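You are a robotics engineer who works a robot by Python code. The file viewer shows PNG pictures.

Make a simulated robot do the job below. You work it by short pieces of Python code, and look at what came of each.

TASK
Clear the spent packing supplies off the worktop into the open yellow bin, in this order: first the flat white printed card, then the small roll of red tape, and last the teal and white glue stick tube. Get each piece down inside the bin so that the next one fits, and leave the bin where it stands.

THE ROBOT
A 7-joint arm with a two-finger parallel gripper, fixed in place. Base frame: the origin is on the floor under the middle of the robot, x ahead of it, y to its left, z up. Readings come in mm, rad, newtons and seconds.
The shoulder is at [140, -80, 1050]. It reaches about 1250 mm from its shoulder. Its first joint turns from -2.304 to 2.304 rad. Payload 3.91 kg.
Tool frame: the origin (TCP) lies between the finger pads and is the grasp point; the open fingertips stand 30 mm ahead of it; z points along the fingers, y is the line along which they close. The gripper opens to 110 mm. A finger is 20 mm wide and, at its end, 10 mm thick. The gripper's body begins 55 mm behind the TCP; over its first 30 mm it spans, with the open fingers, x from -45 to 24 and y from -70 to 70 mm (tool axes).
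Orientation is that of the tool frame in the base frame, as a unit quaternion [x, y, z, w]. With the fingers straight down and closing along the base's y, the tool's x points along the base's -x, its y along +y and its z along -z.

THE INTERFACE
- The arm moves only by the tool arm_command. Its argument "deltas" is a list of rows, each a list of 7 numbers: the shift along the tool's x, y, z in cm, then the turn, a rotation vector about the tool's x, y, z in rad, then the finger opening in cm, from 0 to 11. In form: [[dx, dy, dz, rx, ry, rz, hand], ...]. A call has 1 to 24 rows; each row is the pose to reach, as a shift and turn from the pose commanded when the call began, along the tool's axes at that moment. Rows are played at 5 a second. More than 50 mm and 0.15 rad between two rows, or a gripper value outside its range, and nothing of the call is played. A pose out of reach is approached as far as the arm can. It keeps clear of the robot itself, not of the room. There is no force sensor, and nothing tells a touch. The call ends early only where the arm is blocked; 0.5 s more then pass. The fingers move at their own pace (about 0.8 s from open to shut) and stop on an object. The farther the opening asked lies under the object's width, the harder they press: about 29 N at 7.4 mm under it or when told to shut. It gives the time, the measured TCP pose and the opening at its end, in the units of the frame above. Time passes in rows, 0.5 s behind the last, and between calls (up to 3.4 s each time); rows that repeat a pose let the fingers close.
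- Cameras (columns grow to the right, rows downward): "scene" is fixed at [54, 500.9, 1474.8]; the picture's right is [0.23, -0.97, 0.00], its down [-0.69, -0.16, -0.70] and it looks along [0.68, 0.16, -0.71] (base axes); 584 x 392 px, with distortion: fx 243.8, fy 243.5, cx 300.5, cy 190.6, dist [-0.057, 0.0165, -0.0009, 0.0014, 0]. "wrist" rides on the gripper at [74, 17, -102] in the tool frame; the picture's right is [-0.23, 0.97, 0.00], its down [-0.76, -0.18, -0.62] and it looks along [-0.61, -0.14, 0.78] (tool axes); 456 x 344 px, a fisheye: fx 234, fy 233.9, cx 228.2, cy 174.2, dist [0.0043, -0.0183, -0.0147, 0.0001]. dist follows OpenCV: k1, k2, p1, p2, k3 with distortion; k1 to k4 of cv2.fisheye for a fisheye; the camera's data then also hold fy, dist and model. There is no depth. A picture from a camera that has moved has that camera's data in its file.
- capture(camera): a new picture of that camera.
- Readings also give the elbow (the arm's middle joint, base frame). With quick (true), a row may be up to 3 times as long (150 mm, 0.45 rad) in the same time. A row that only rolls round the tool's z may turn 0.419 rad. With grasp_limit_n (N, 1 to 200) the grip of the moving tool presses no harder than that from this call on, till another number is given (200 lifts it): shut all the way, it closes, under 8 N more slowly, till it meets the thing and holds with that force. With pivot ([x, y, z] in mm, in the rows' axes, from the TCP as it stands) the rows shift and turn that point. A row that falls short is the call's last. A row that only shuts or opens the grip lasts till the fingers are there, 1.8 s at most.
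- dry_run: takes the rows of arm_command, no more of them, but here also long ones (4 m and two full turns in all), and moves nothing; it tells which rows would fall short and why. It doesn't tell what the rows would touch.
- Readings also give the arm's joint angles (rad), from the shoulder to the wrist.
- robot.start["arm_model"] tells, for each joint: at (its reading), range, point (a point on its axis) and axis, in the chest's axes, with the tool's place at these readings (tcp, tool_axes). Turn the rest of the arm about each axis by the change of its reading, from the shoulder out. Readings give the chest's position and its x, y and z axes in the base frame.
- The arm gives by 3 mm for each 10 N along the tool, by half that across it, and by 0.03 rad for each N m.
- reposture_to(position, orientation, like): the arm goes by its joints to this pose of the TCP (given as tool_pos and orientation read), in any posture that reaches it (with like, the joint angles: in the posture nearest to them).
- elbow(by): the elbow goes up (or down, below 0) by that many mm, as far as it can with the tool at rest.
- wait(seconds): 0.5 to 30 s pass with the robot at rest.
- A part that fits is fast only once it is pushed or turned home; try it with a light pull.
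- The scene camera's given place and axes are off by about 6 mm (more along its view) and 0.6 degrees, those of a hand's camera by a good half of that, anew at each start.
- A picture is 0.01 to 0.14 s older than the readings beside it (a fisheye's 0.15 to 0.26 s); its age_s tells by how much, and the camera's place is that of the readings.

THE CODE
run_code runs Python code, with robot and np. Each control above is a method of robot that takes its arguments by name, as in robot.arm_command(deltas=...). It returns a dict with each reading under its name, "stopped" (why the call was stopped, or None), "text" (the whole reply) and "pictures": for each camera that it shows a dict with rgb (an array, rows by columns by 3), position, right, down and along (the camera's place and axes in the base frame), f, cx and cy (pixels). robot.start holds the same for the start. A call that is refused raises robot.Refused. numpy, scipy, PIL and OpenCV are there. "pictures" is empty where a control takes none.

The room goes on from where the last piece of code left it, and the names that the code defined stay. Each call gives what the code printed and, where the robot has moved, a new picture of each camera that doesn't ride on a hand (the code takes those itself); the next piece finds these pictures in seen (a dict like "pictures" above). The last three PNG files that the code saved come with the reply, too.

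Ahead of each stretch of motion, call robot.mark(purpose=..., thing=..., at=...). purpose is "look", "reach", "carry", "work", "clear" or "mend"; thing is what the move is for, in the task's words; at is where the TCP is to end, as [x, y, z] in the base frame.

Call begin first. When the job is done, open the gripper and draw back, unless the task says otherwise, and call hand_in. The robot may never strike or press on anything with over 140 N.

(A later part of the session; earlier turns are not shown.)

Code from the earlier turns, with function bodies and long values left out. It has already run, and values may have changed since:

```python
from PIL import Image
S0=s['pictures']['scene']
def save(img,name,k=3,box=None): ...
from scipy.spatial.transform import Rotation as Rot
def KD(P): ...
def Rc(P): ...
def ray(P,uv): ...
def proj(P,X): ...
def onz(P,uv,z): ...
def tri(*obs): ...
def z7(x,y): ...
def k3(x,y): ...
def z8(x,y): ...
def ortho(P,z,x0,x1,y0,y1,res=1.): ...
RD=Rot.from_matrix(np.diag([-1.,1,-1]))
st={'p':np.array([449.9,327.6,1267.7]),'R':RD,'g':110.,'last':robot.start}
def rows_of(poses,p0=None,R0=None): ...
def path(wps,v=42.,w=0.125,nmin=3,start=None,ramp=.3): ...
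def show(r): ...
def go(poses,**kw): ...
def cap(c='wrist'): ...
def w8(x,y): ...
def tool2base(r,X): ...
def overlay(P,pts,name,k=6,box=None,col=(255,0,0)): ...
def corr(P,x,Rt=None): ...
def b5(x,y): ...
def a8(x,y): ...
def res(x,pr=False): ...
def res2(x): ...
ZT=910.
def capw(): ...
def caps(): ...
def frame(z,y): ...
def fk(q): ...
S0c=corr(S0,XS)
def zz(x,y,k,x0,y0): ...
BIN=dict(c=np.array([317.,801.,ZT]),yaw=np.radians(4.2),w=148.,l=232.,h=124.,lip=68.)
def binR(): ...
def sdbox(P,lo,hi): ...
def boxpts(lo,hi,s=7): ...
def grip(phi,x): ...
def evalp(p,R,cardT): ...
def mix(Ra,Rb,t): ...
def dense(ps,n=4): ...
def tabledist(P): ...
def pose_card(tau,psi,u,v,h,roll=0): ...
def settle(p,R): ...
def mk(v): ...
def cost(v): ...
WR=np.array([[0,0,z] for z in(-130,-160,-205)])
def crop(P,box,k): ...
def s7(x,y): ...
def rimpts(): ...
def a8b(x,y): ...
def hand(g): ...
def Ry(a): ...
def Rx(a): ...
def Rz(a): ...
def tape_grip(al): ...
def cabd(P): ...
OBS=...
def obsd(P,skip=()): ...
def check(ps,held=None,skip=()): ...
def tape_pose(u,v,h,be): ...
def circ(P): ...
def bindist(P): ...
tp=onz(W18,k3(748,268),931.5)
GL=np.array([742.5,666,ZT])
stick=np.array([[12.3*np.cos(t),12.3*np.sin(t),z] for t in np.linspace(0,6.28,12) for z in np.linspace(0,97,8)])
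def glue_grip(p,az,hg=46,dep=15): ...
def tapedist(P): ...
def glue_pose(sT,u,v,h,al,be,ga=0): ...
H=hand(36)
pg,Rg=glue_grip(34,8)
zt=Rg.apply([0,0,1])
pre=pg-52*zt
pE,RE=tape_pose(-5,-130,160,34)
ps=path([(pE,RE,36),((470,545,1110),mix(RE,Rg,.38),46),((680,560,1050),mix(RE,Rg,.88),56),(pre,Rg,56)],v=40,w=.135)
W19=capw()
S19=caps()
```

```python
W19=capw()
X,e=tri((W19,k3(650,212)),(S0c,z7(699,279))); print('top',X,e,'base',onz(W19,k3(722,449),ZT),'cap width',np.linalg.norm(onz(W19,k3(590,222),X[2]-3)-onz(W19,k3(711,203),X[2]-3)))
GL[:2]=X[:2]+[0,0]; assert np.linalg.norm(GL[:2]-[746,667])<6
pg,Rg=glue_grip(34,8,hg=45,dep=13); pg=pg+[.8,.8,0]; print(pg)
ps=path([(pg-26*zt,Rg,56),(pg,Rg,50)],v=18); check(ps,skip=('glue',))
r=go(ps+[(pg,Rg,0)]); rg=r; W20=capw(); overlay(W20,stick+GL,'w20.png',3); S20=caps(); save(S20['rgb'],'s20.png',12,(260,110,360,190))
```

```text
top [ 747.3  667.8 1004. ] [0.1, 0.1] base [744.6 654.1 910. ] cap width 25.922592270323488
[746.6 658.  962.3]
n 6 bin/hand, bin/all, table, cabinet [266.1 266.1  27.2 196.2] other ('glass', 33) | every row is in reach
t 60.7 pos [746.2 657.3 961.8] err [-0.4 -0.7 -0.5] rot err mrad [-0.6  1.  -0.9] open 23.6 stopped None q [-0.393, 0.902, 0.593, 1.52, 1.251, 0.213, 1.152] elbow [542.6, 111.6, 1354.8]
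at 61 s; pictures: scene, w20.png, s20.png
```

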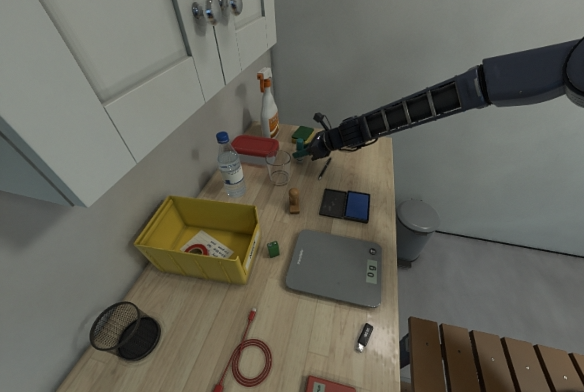

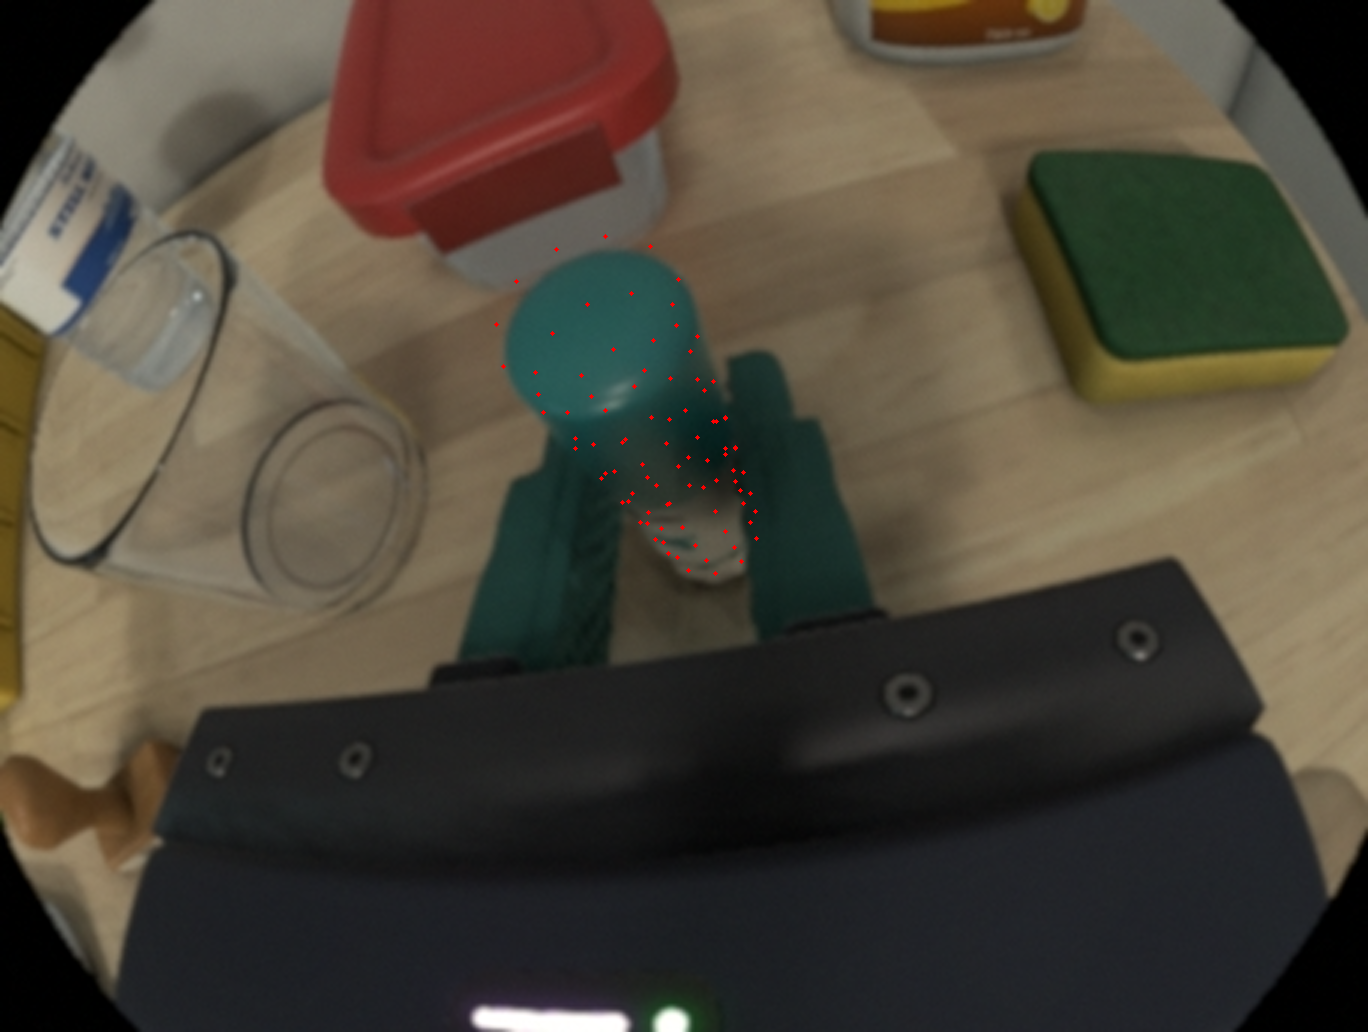

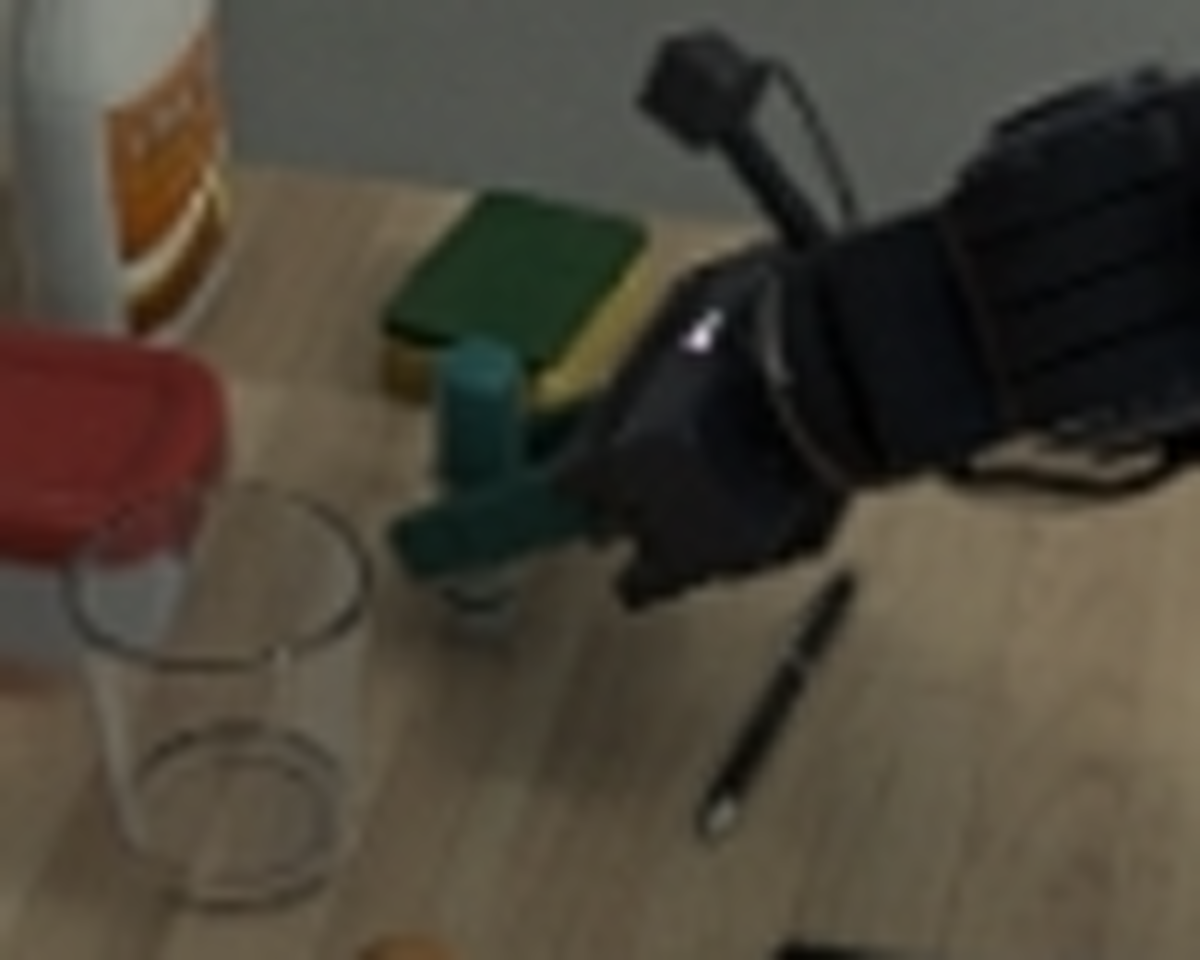

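```python
stick=np.array([[12.5*np.cos(t),12.5*np.sin(t),z] for t in np.linspace(0,6.28,12) for z in np.linspace(0,95,8)])
Rm=Rot.from_quat(rg['orientation']); sT=Rm.inv().apply(stick+GL+[0,-.7,0]-np.array(rg['tool_pos']))
pF,RF=glue_pose(sT,-6,-23,5,4,4)
pE,RE=glue_pose(sT,-2,-150,145,5,33); pM,RM=glue_pose(sT,-4,-66,92,5,26)
wps=[(st['p']+[0,-6,45],Rg,0),((690,585,1075),mix(Rg,RE,.15),0),((470,560,1125),mix(Rg,RE,.7),0),(pE,RE,0),(pM,RM,0)]
psA=path(wps,v=38,w=.125); check(psA,sT,skip=('glue',))
psB=path([(*glue_pose(sT,-6,-35,45,4,12),0),(pF,RF,0)],v=17,w=.065,start=psA[-1])
for p,R,g in psA[-7:]+psB:
    h=p+R.apply(hand(36)); t=p+R.apply(sT); print(p,bindist(h).min().round(),bindist(t).min().round(),tapedist(np.vstack([h,t])).min().round(),(cabd(p+R.apply(WR)).min()-55).round(),(t[:,2].min()-ZT).round(1))
```

```text
n 22 bin/hand, bin/all, table, cabinet [47.2 32.4 34.2 26. ] other ('pen5', 41) | every row is in reach
[ 393.4  590.3 1118.9] 98.0 85.0 255.0 148.0 162.1
[ 365.   612.3 1113.8] 84.0 62.0 225.0 126.0 158.5
[ 341.9  639.3 1106.7] 78.0 49.0 195.0 101.0 152.4
[ 332.1  671.7 1094.2] 54.0 37.0 163.0 74.0 139.5
[ 328.   702.5 1075.2] 43.0 36.0 130.0 49.0 119.7
[ 326.6  725.4 1059.2] 45.0 35.0 105.0 32.0 103.3
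[ 326.4  736.9 1051.2] 47.0 33.0 93.0 26.0 95.0
[ 325.9  740.  1048.4] 45.0 31.0 89.0 23.0 91.8
[ 324.8  745.9 1042.1] 40.0 26.0 81.0 18.0 85.0
[ 323.6  753.2 1032.8] 33.0 21.0 71.0 18.0 75.0
[ 322.6  759.9 1022.2] 27.0 19.0 60.0 24.0 63.8
[ 321.8  766.  1010.4] 22.0 19.0 49.0 33.0 51.6
[321.2 771.4 997.3] 19.0 18.0 39.0 44.0 38.2
[320.8 775.7 983.5] 20.0 18.0 25.0 56.0 24.3
[320.6 778.4 972.7] 21.0 18.0 13.0 67.0 13.4
[320.6 779.6 967.3] 20.0 18.0 7.0 72.0 8.0
at 61 s; pictures: scene
```

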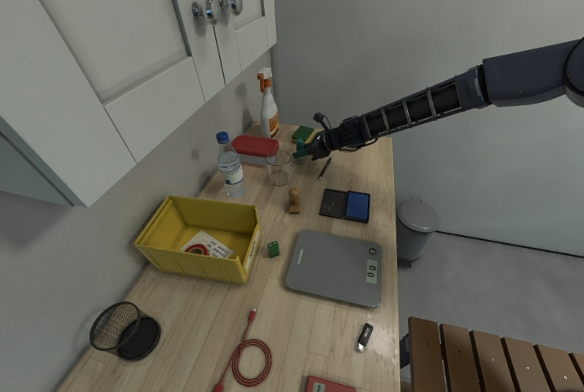

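```python
pM,RM=glue_pose(sT,-4,-62,86,5,27); wps[-1]=(pM,RM,0)
psA=path(wps,v=38,w=.125); check(psA,sT,skip=('glue',))
robot.mark(purpose='carry',thing='teal and white glue stick tube',at=pF.round().tolist())
r=go(psA); W21=capw(); overlay(W21,np.vstack([rimpts(),tool2base(r,sT)]),'w21.png',3); S21=caps(); save(S21['rgb'],'s21.png',7,(120,150,340,300))
psB=path([(*glue_pose(sT,-6,-33,45,4,14),0),(pF,RF,0)],v=17,w=.065); check(psB,sT,skip=('glue',))
```

```text
n 22 bin/hand, bin/all, table, cabinet [39.4 28.3 34.3 31.8] other ('pen5', 41) | every row is in reach
t 65.7 pos [ 324.9  743.1 1043.4] err [-1.1  2.2 -1.6] rot err mrad [ 0.1 -3.7  0.4] open 23.6 stopped None q [-1.08, 0.588, 0.297, 1.623, 0.152, 0.545, 1.068] elbow [286.9, 221.3, 1475.9]
n 9 bin/hand, bin/all, table, cabinet [18.6 18.4 25.9 24.5] other ('battery', 71) | every row is in reach
at 66 s; pictures: scene, w21.png, s21.png
```

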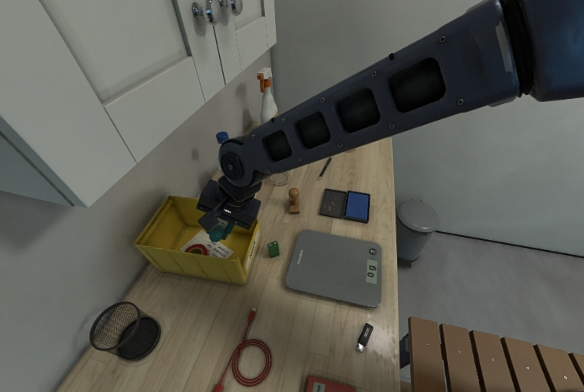

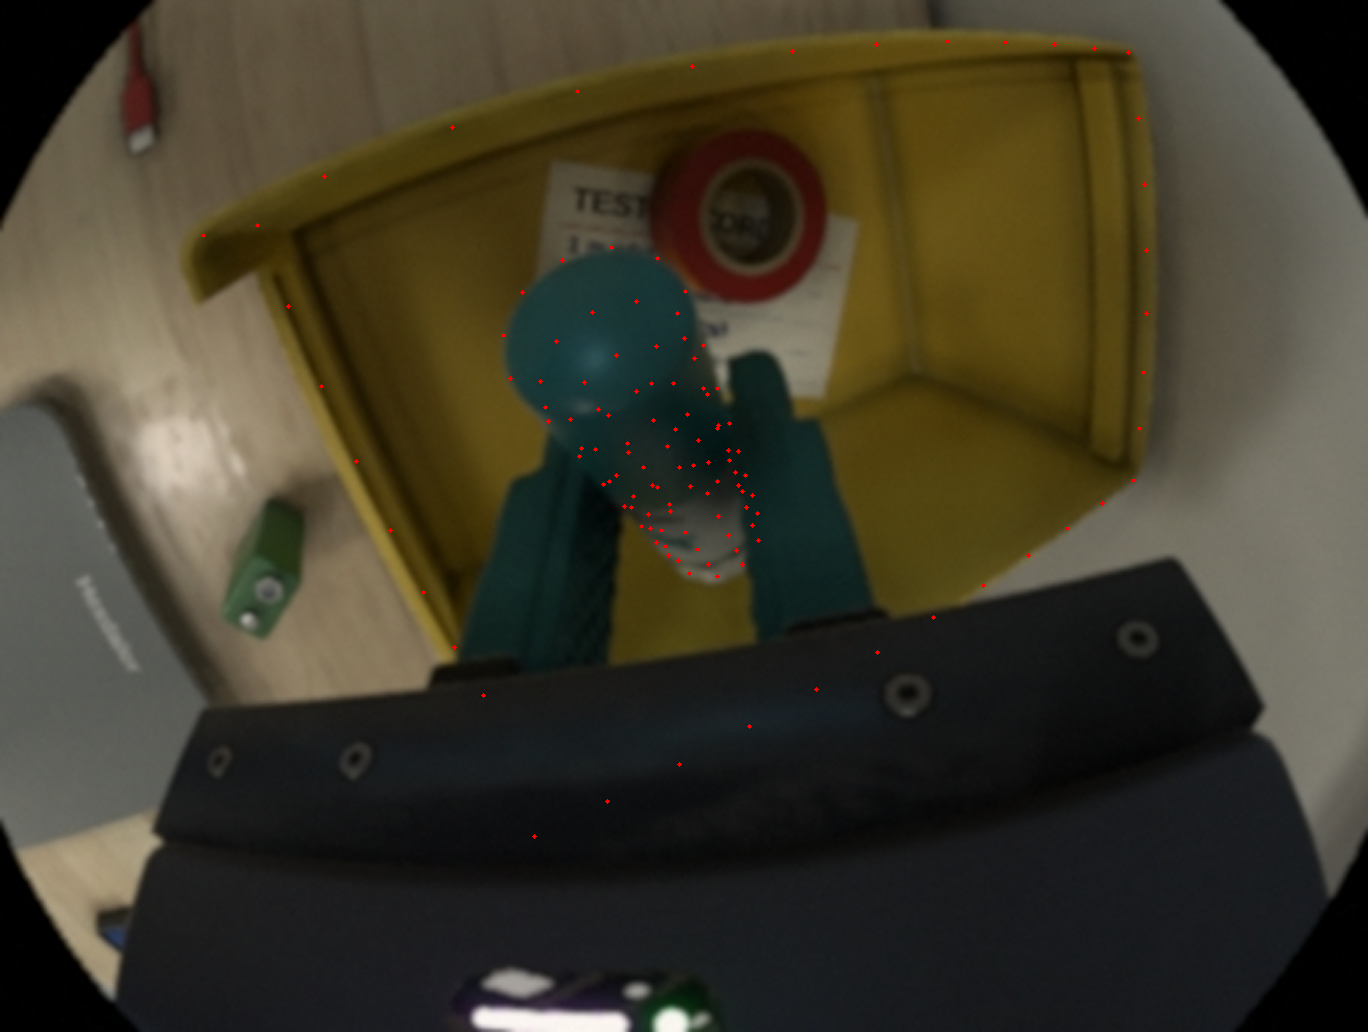

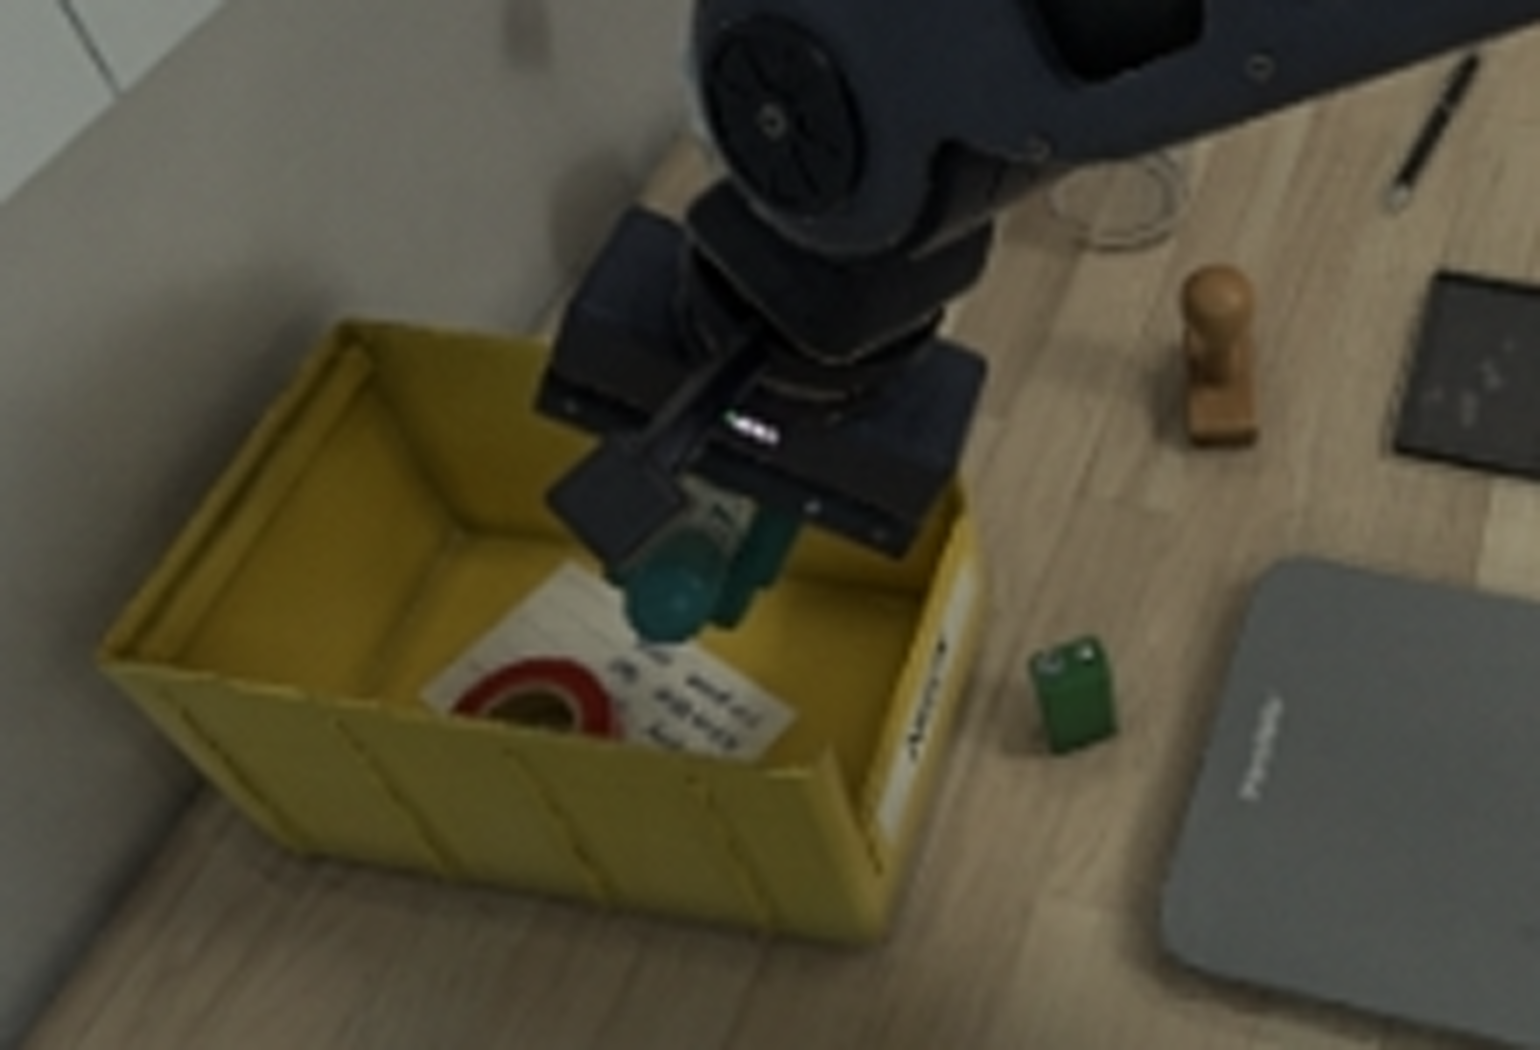

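```python
r=go(psB); W22=capw(); save(W22['rgb'],'w22.png',3); S22=caps(); save(S22['rgb'],'s22.png',7,(120,150,340,300))
```

```text
t 68.0 pos [320.3 778.4 967.6] err [-0.3 -1.2  0.3] rot err mrad [ 1.4 -0.7 -1.4] open 23.6 stopped None q [-1.271, 0.803, 0.124, 1.321, -0.003, 0.974, 1.265] elbow [258.5, 323.4, 1391.0]
at 68 s; pictures: scene, w22.png, s22.png
```

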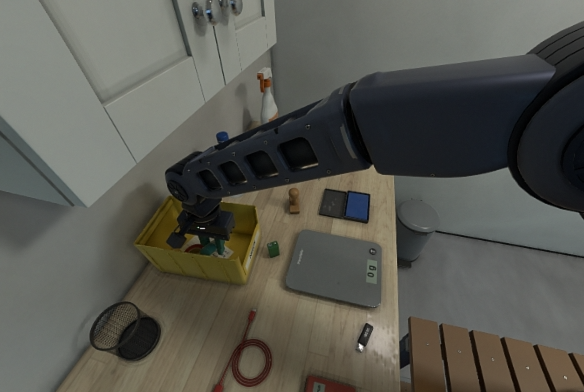

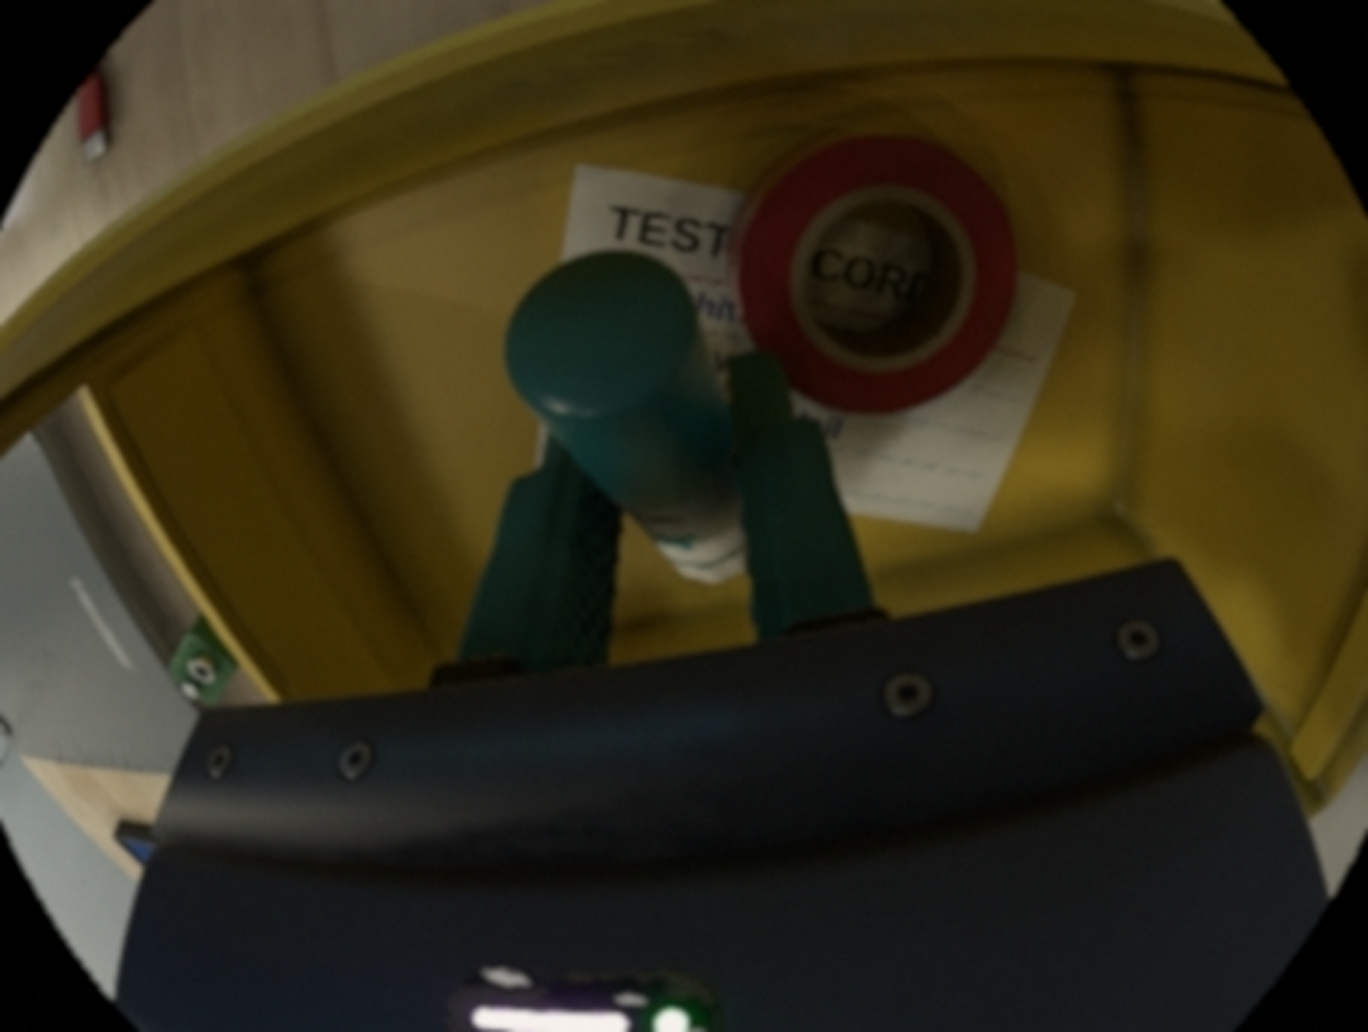

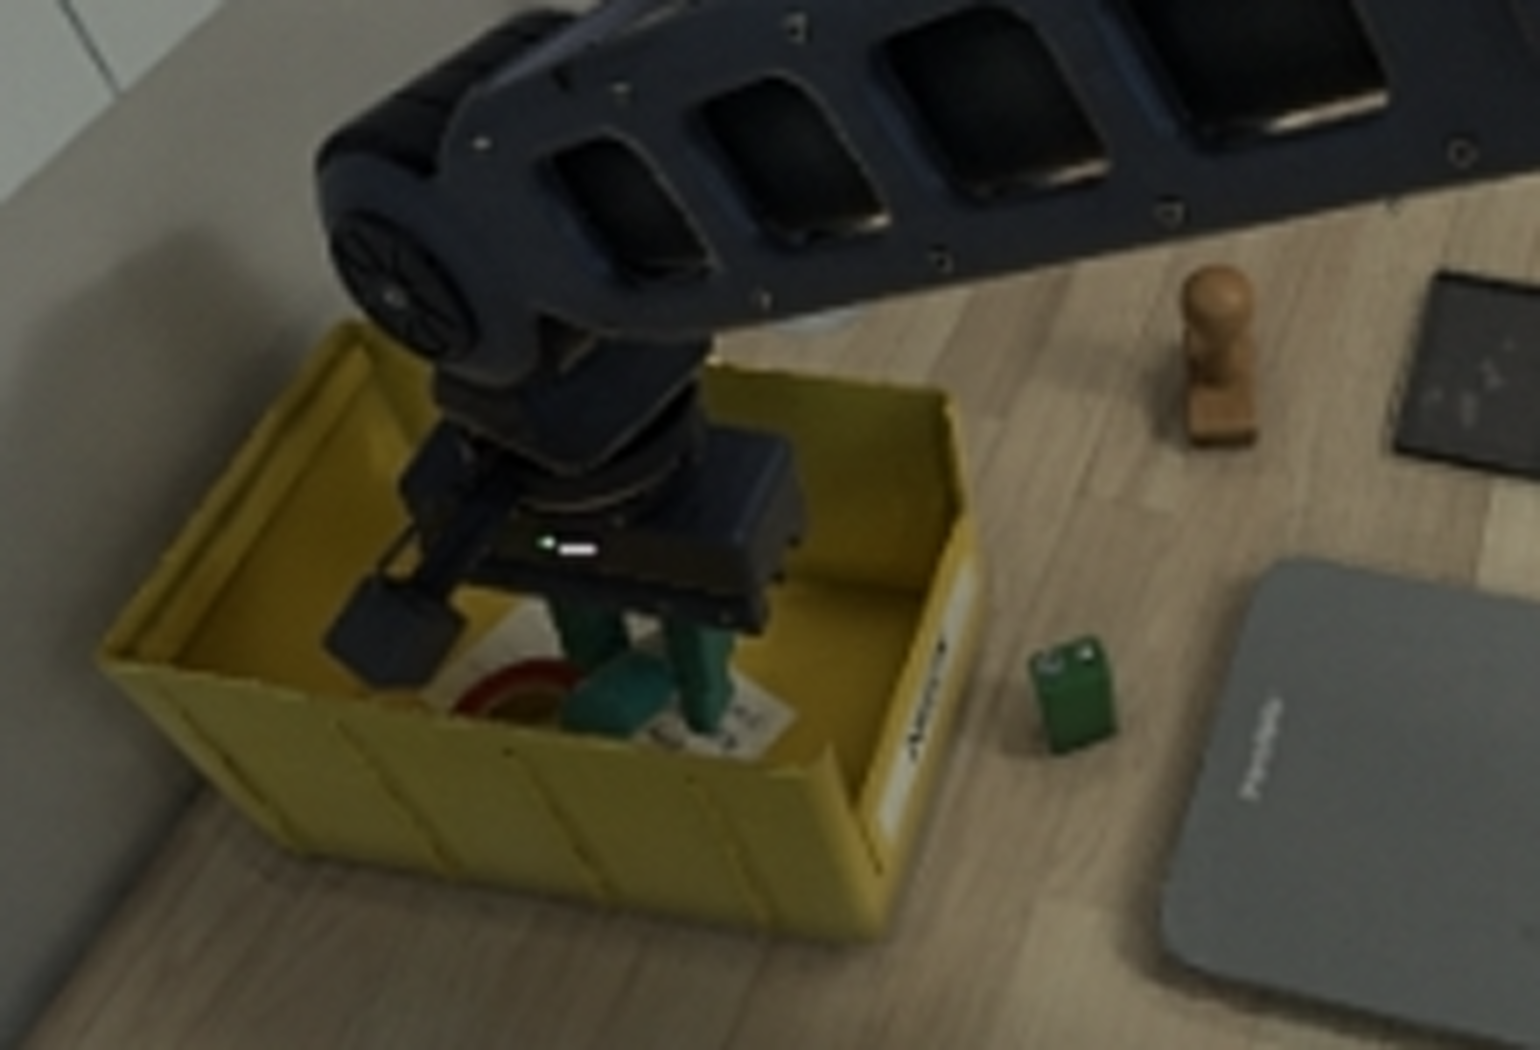

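```python
pZ=np.array([350,570,1150.]); RZ=binR()*Rx(26)*Ry(4)*RD
robot.mark(purpose='clear',thing='teal and white glue stick tube',at=pZ.tolist())
ps=[(pF,RF,38)]+path([(*glue_pose(sT,-6,-33,45,4,14),38),(pM,RM,38),(pE,RE,50),(pZ,RZ,110)],v=25,w=.07,start=(pF,RF,38)); check(ps,skip=('glue',))
r=go(ps); W23=capw(); save(W23['rgb'],'w23.png',3); S23=caps(); save(S23['rgb'],'s23.png',3)
Image.fromarray(np.hstack([crop(S0,(125,190,285,295),5),crop(S23,(125,190,285,295),5)])).save('a.png')
```

```text
n 17 bin/hand, bin/all, table, cabinet [18.6 18.6 24.6 27.4] other ('battery', 71) | every row is in reach
t 72.4 pos [ 350.6  571.9 1150.7] err [0.6 1.9 0.7] rot err mrad [2.  1.8 2. ] open 109.6 stopped None q [-0.81, 0.246, 0.424, 1.915, 0.271, 0.639, 0.909] elbow [243.9, 52.1, 1563.2]
at 72 s; pictures: scene, w23.png, s23.png, a.png
```

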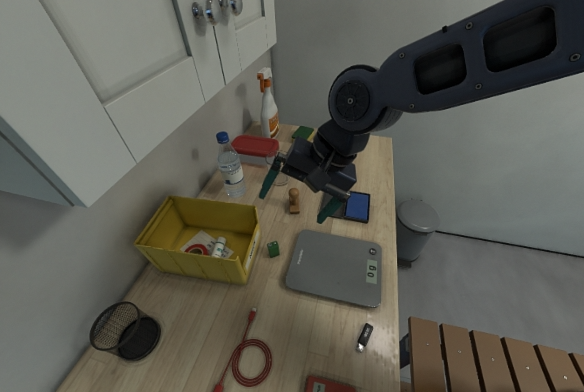

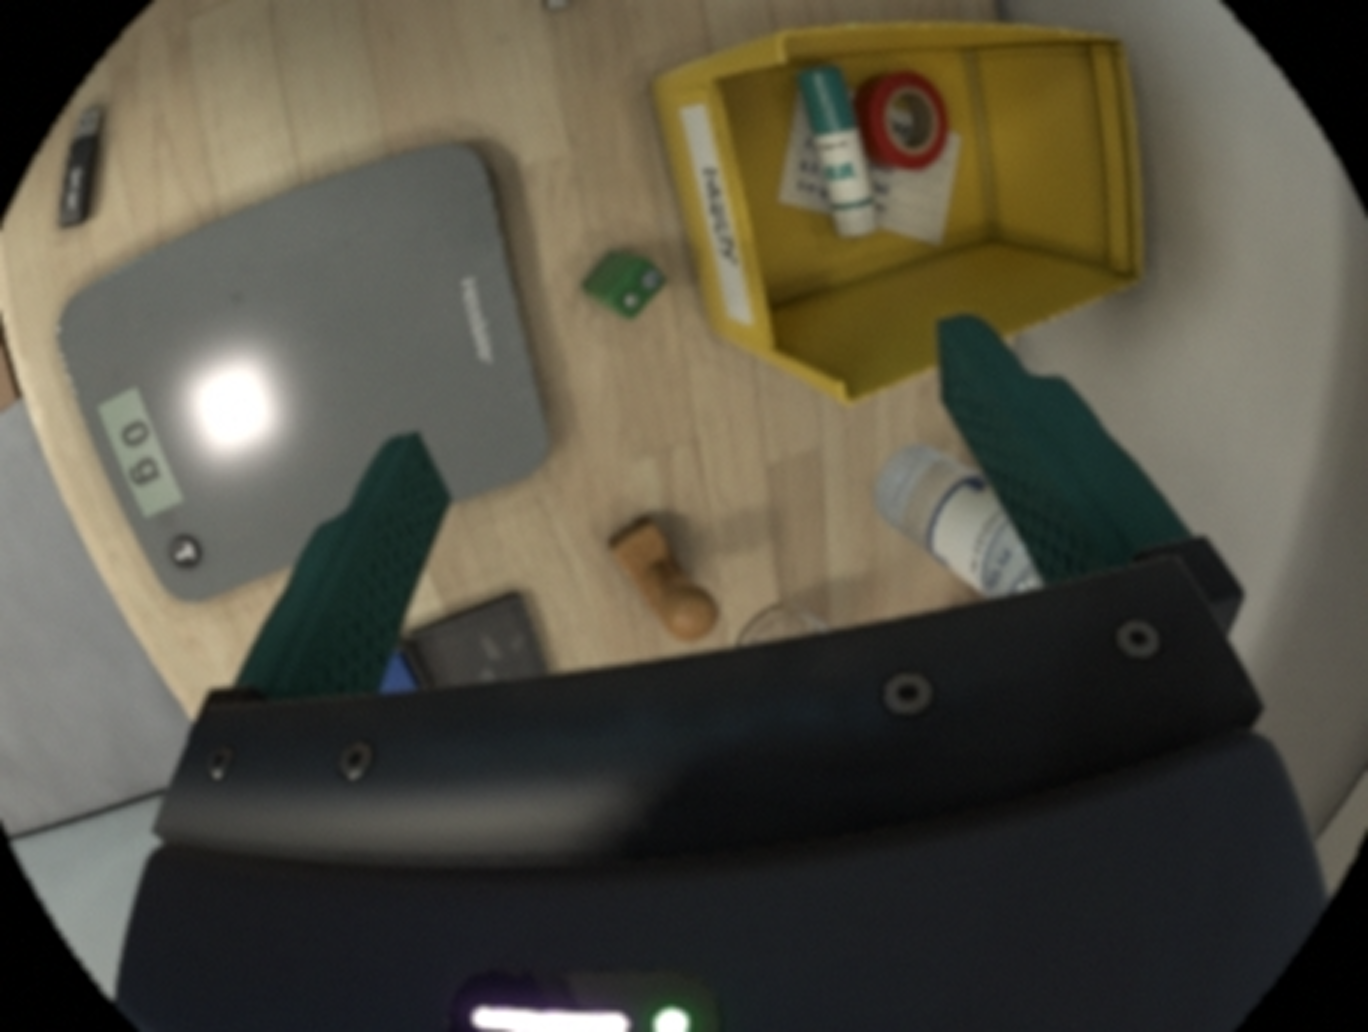

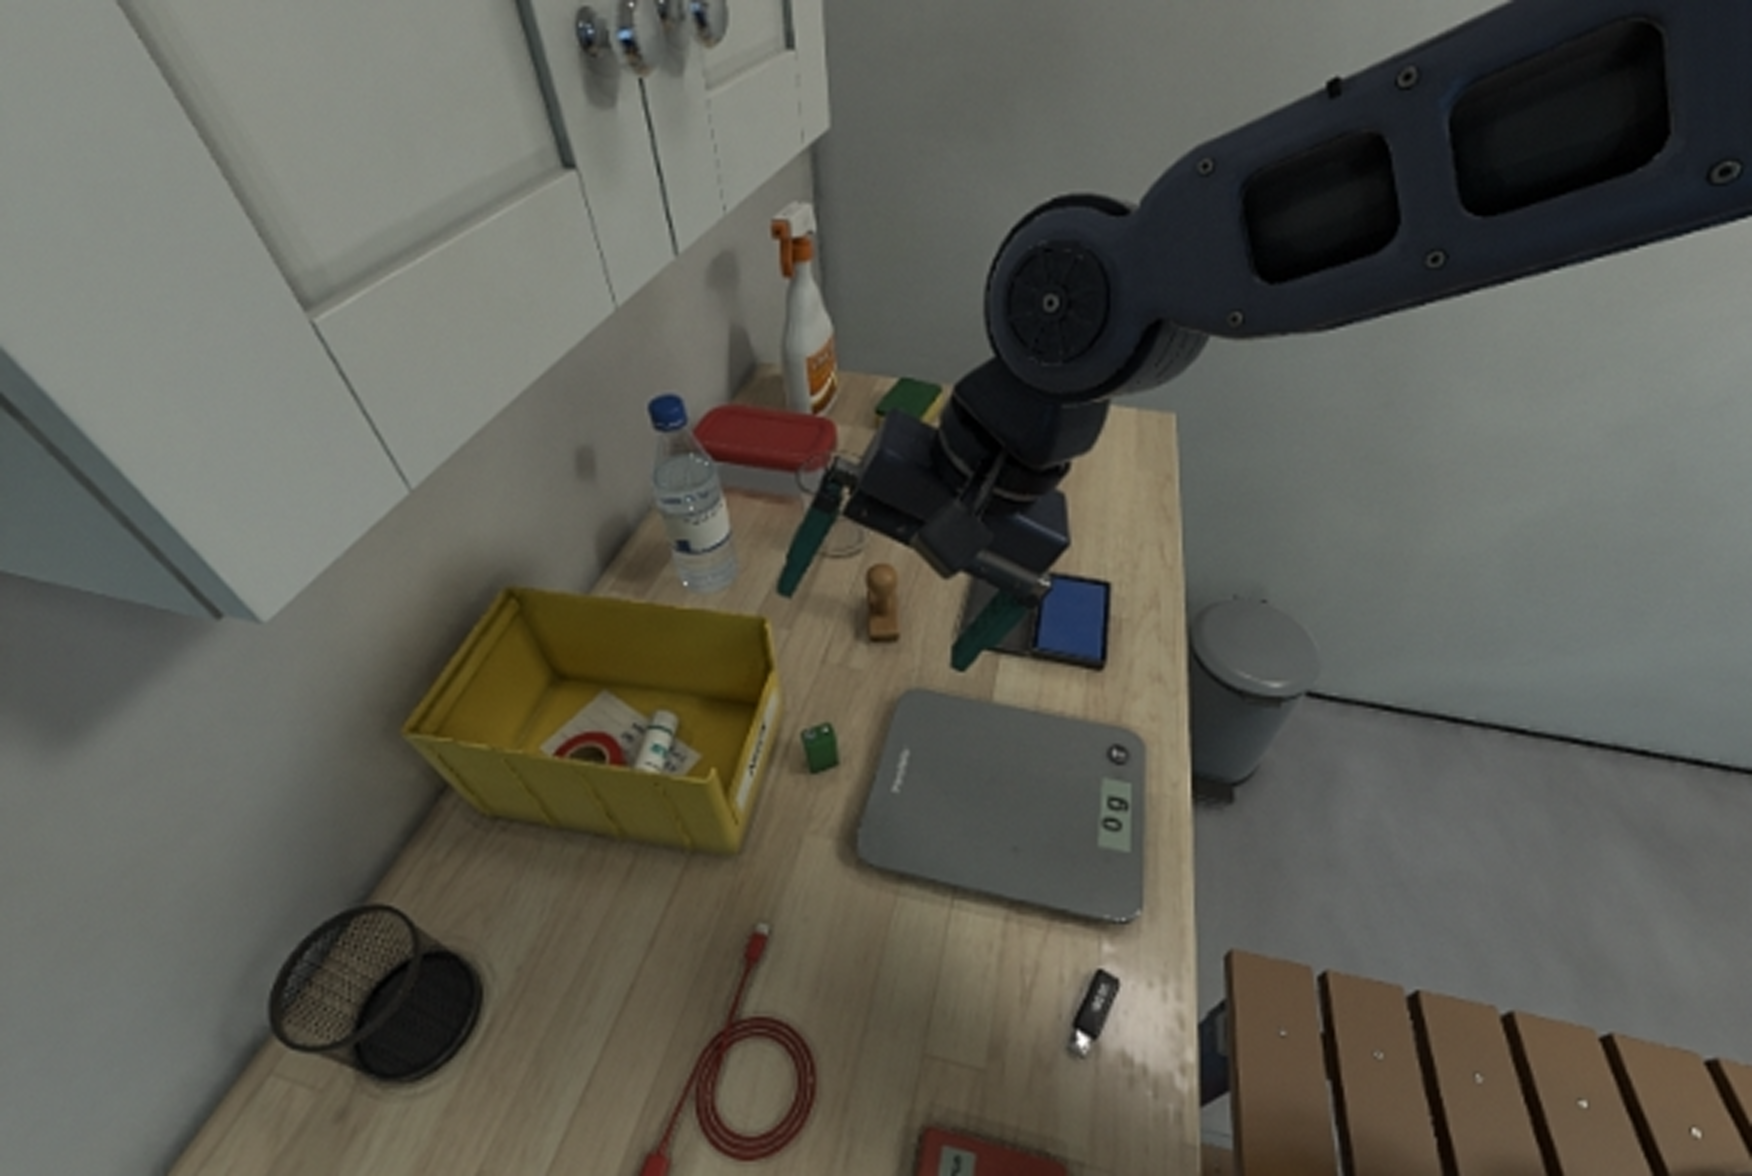

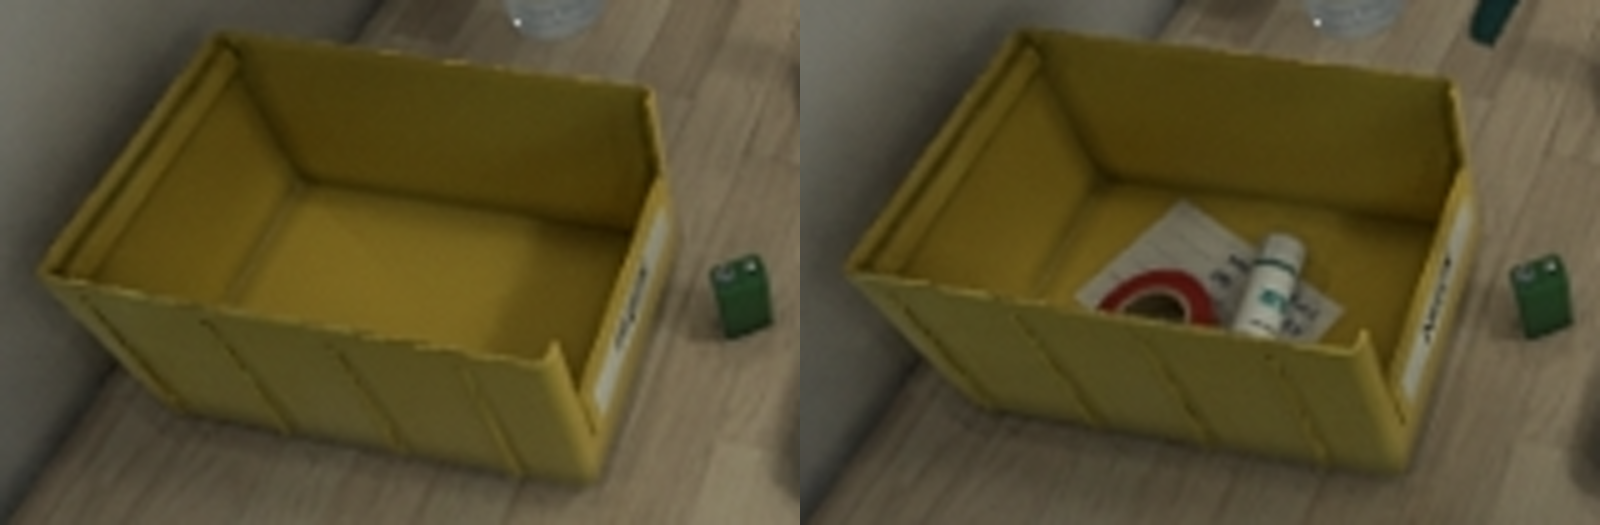

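Request:
hand_in()

```text
Handed in.
```

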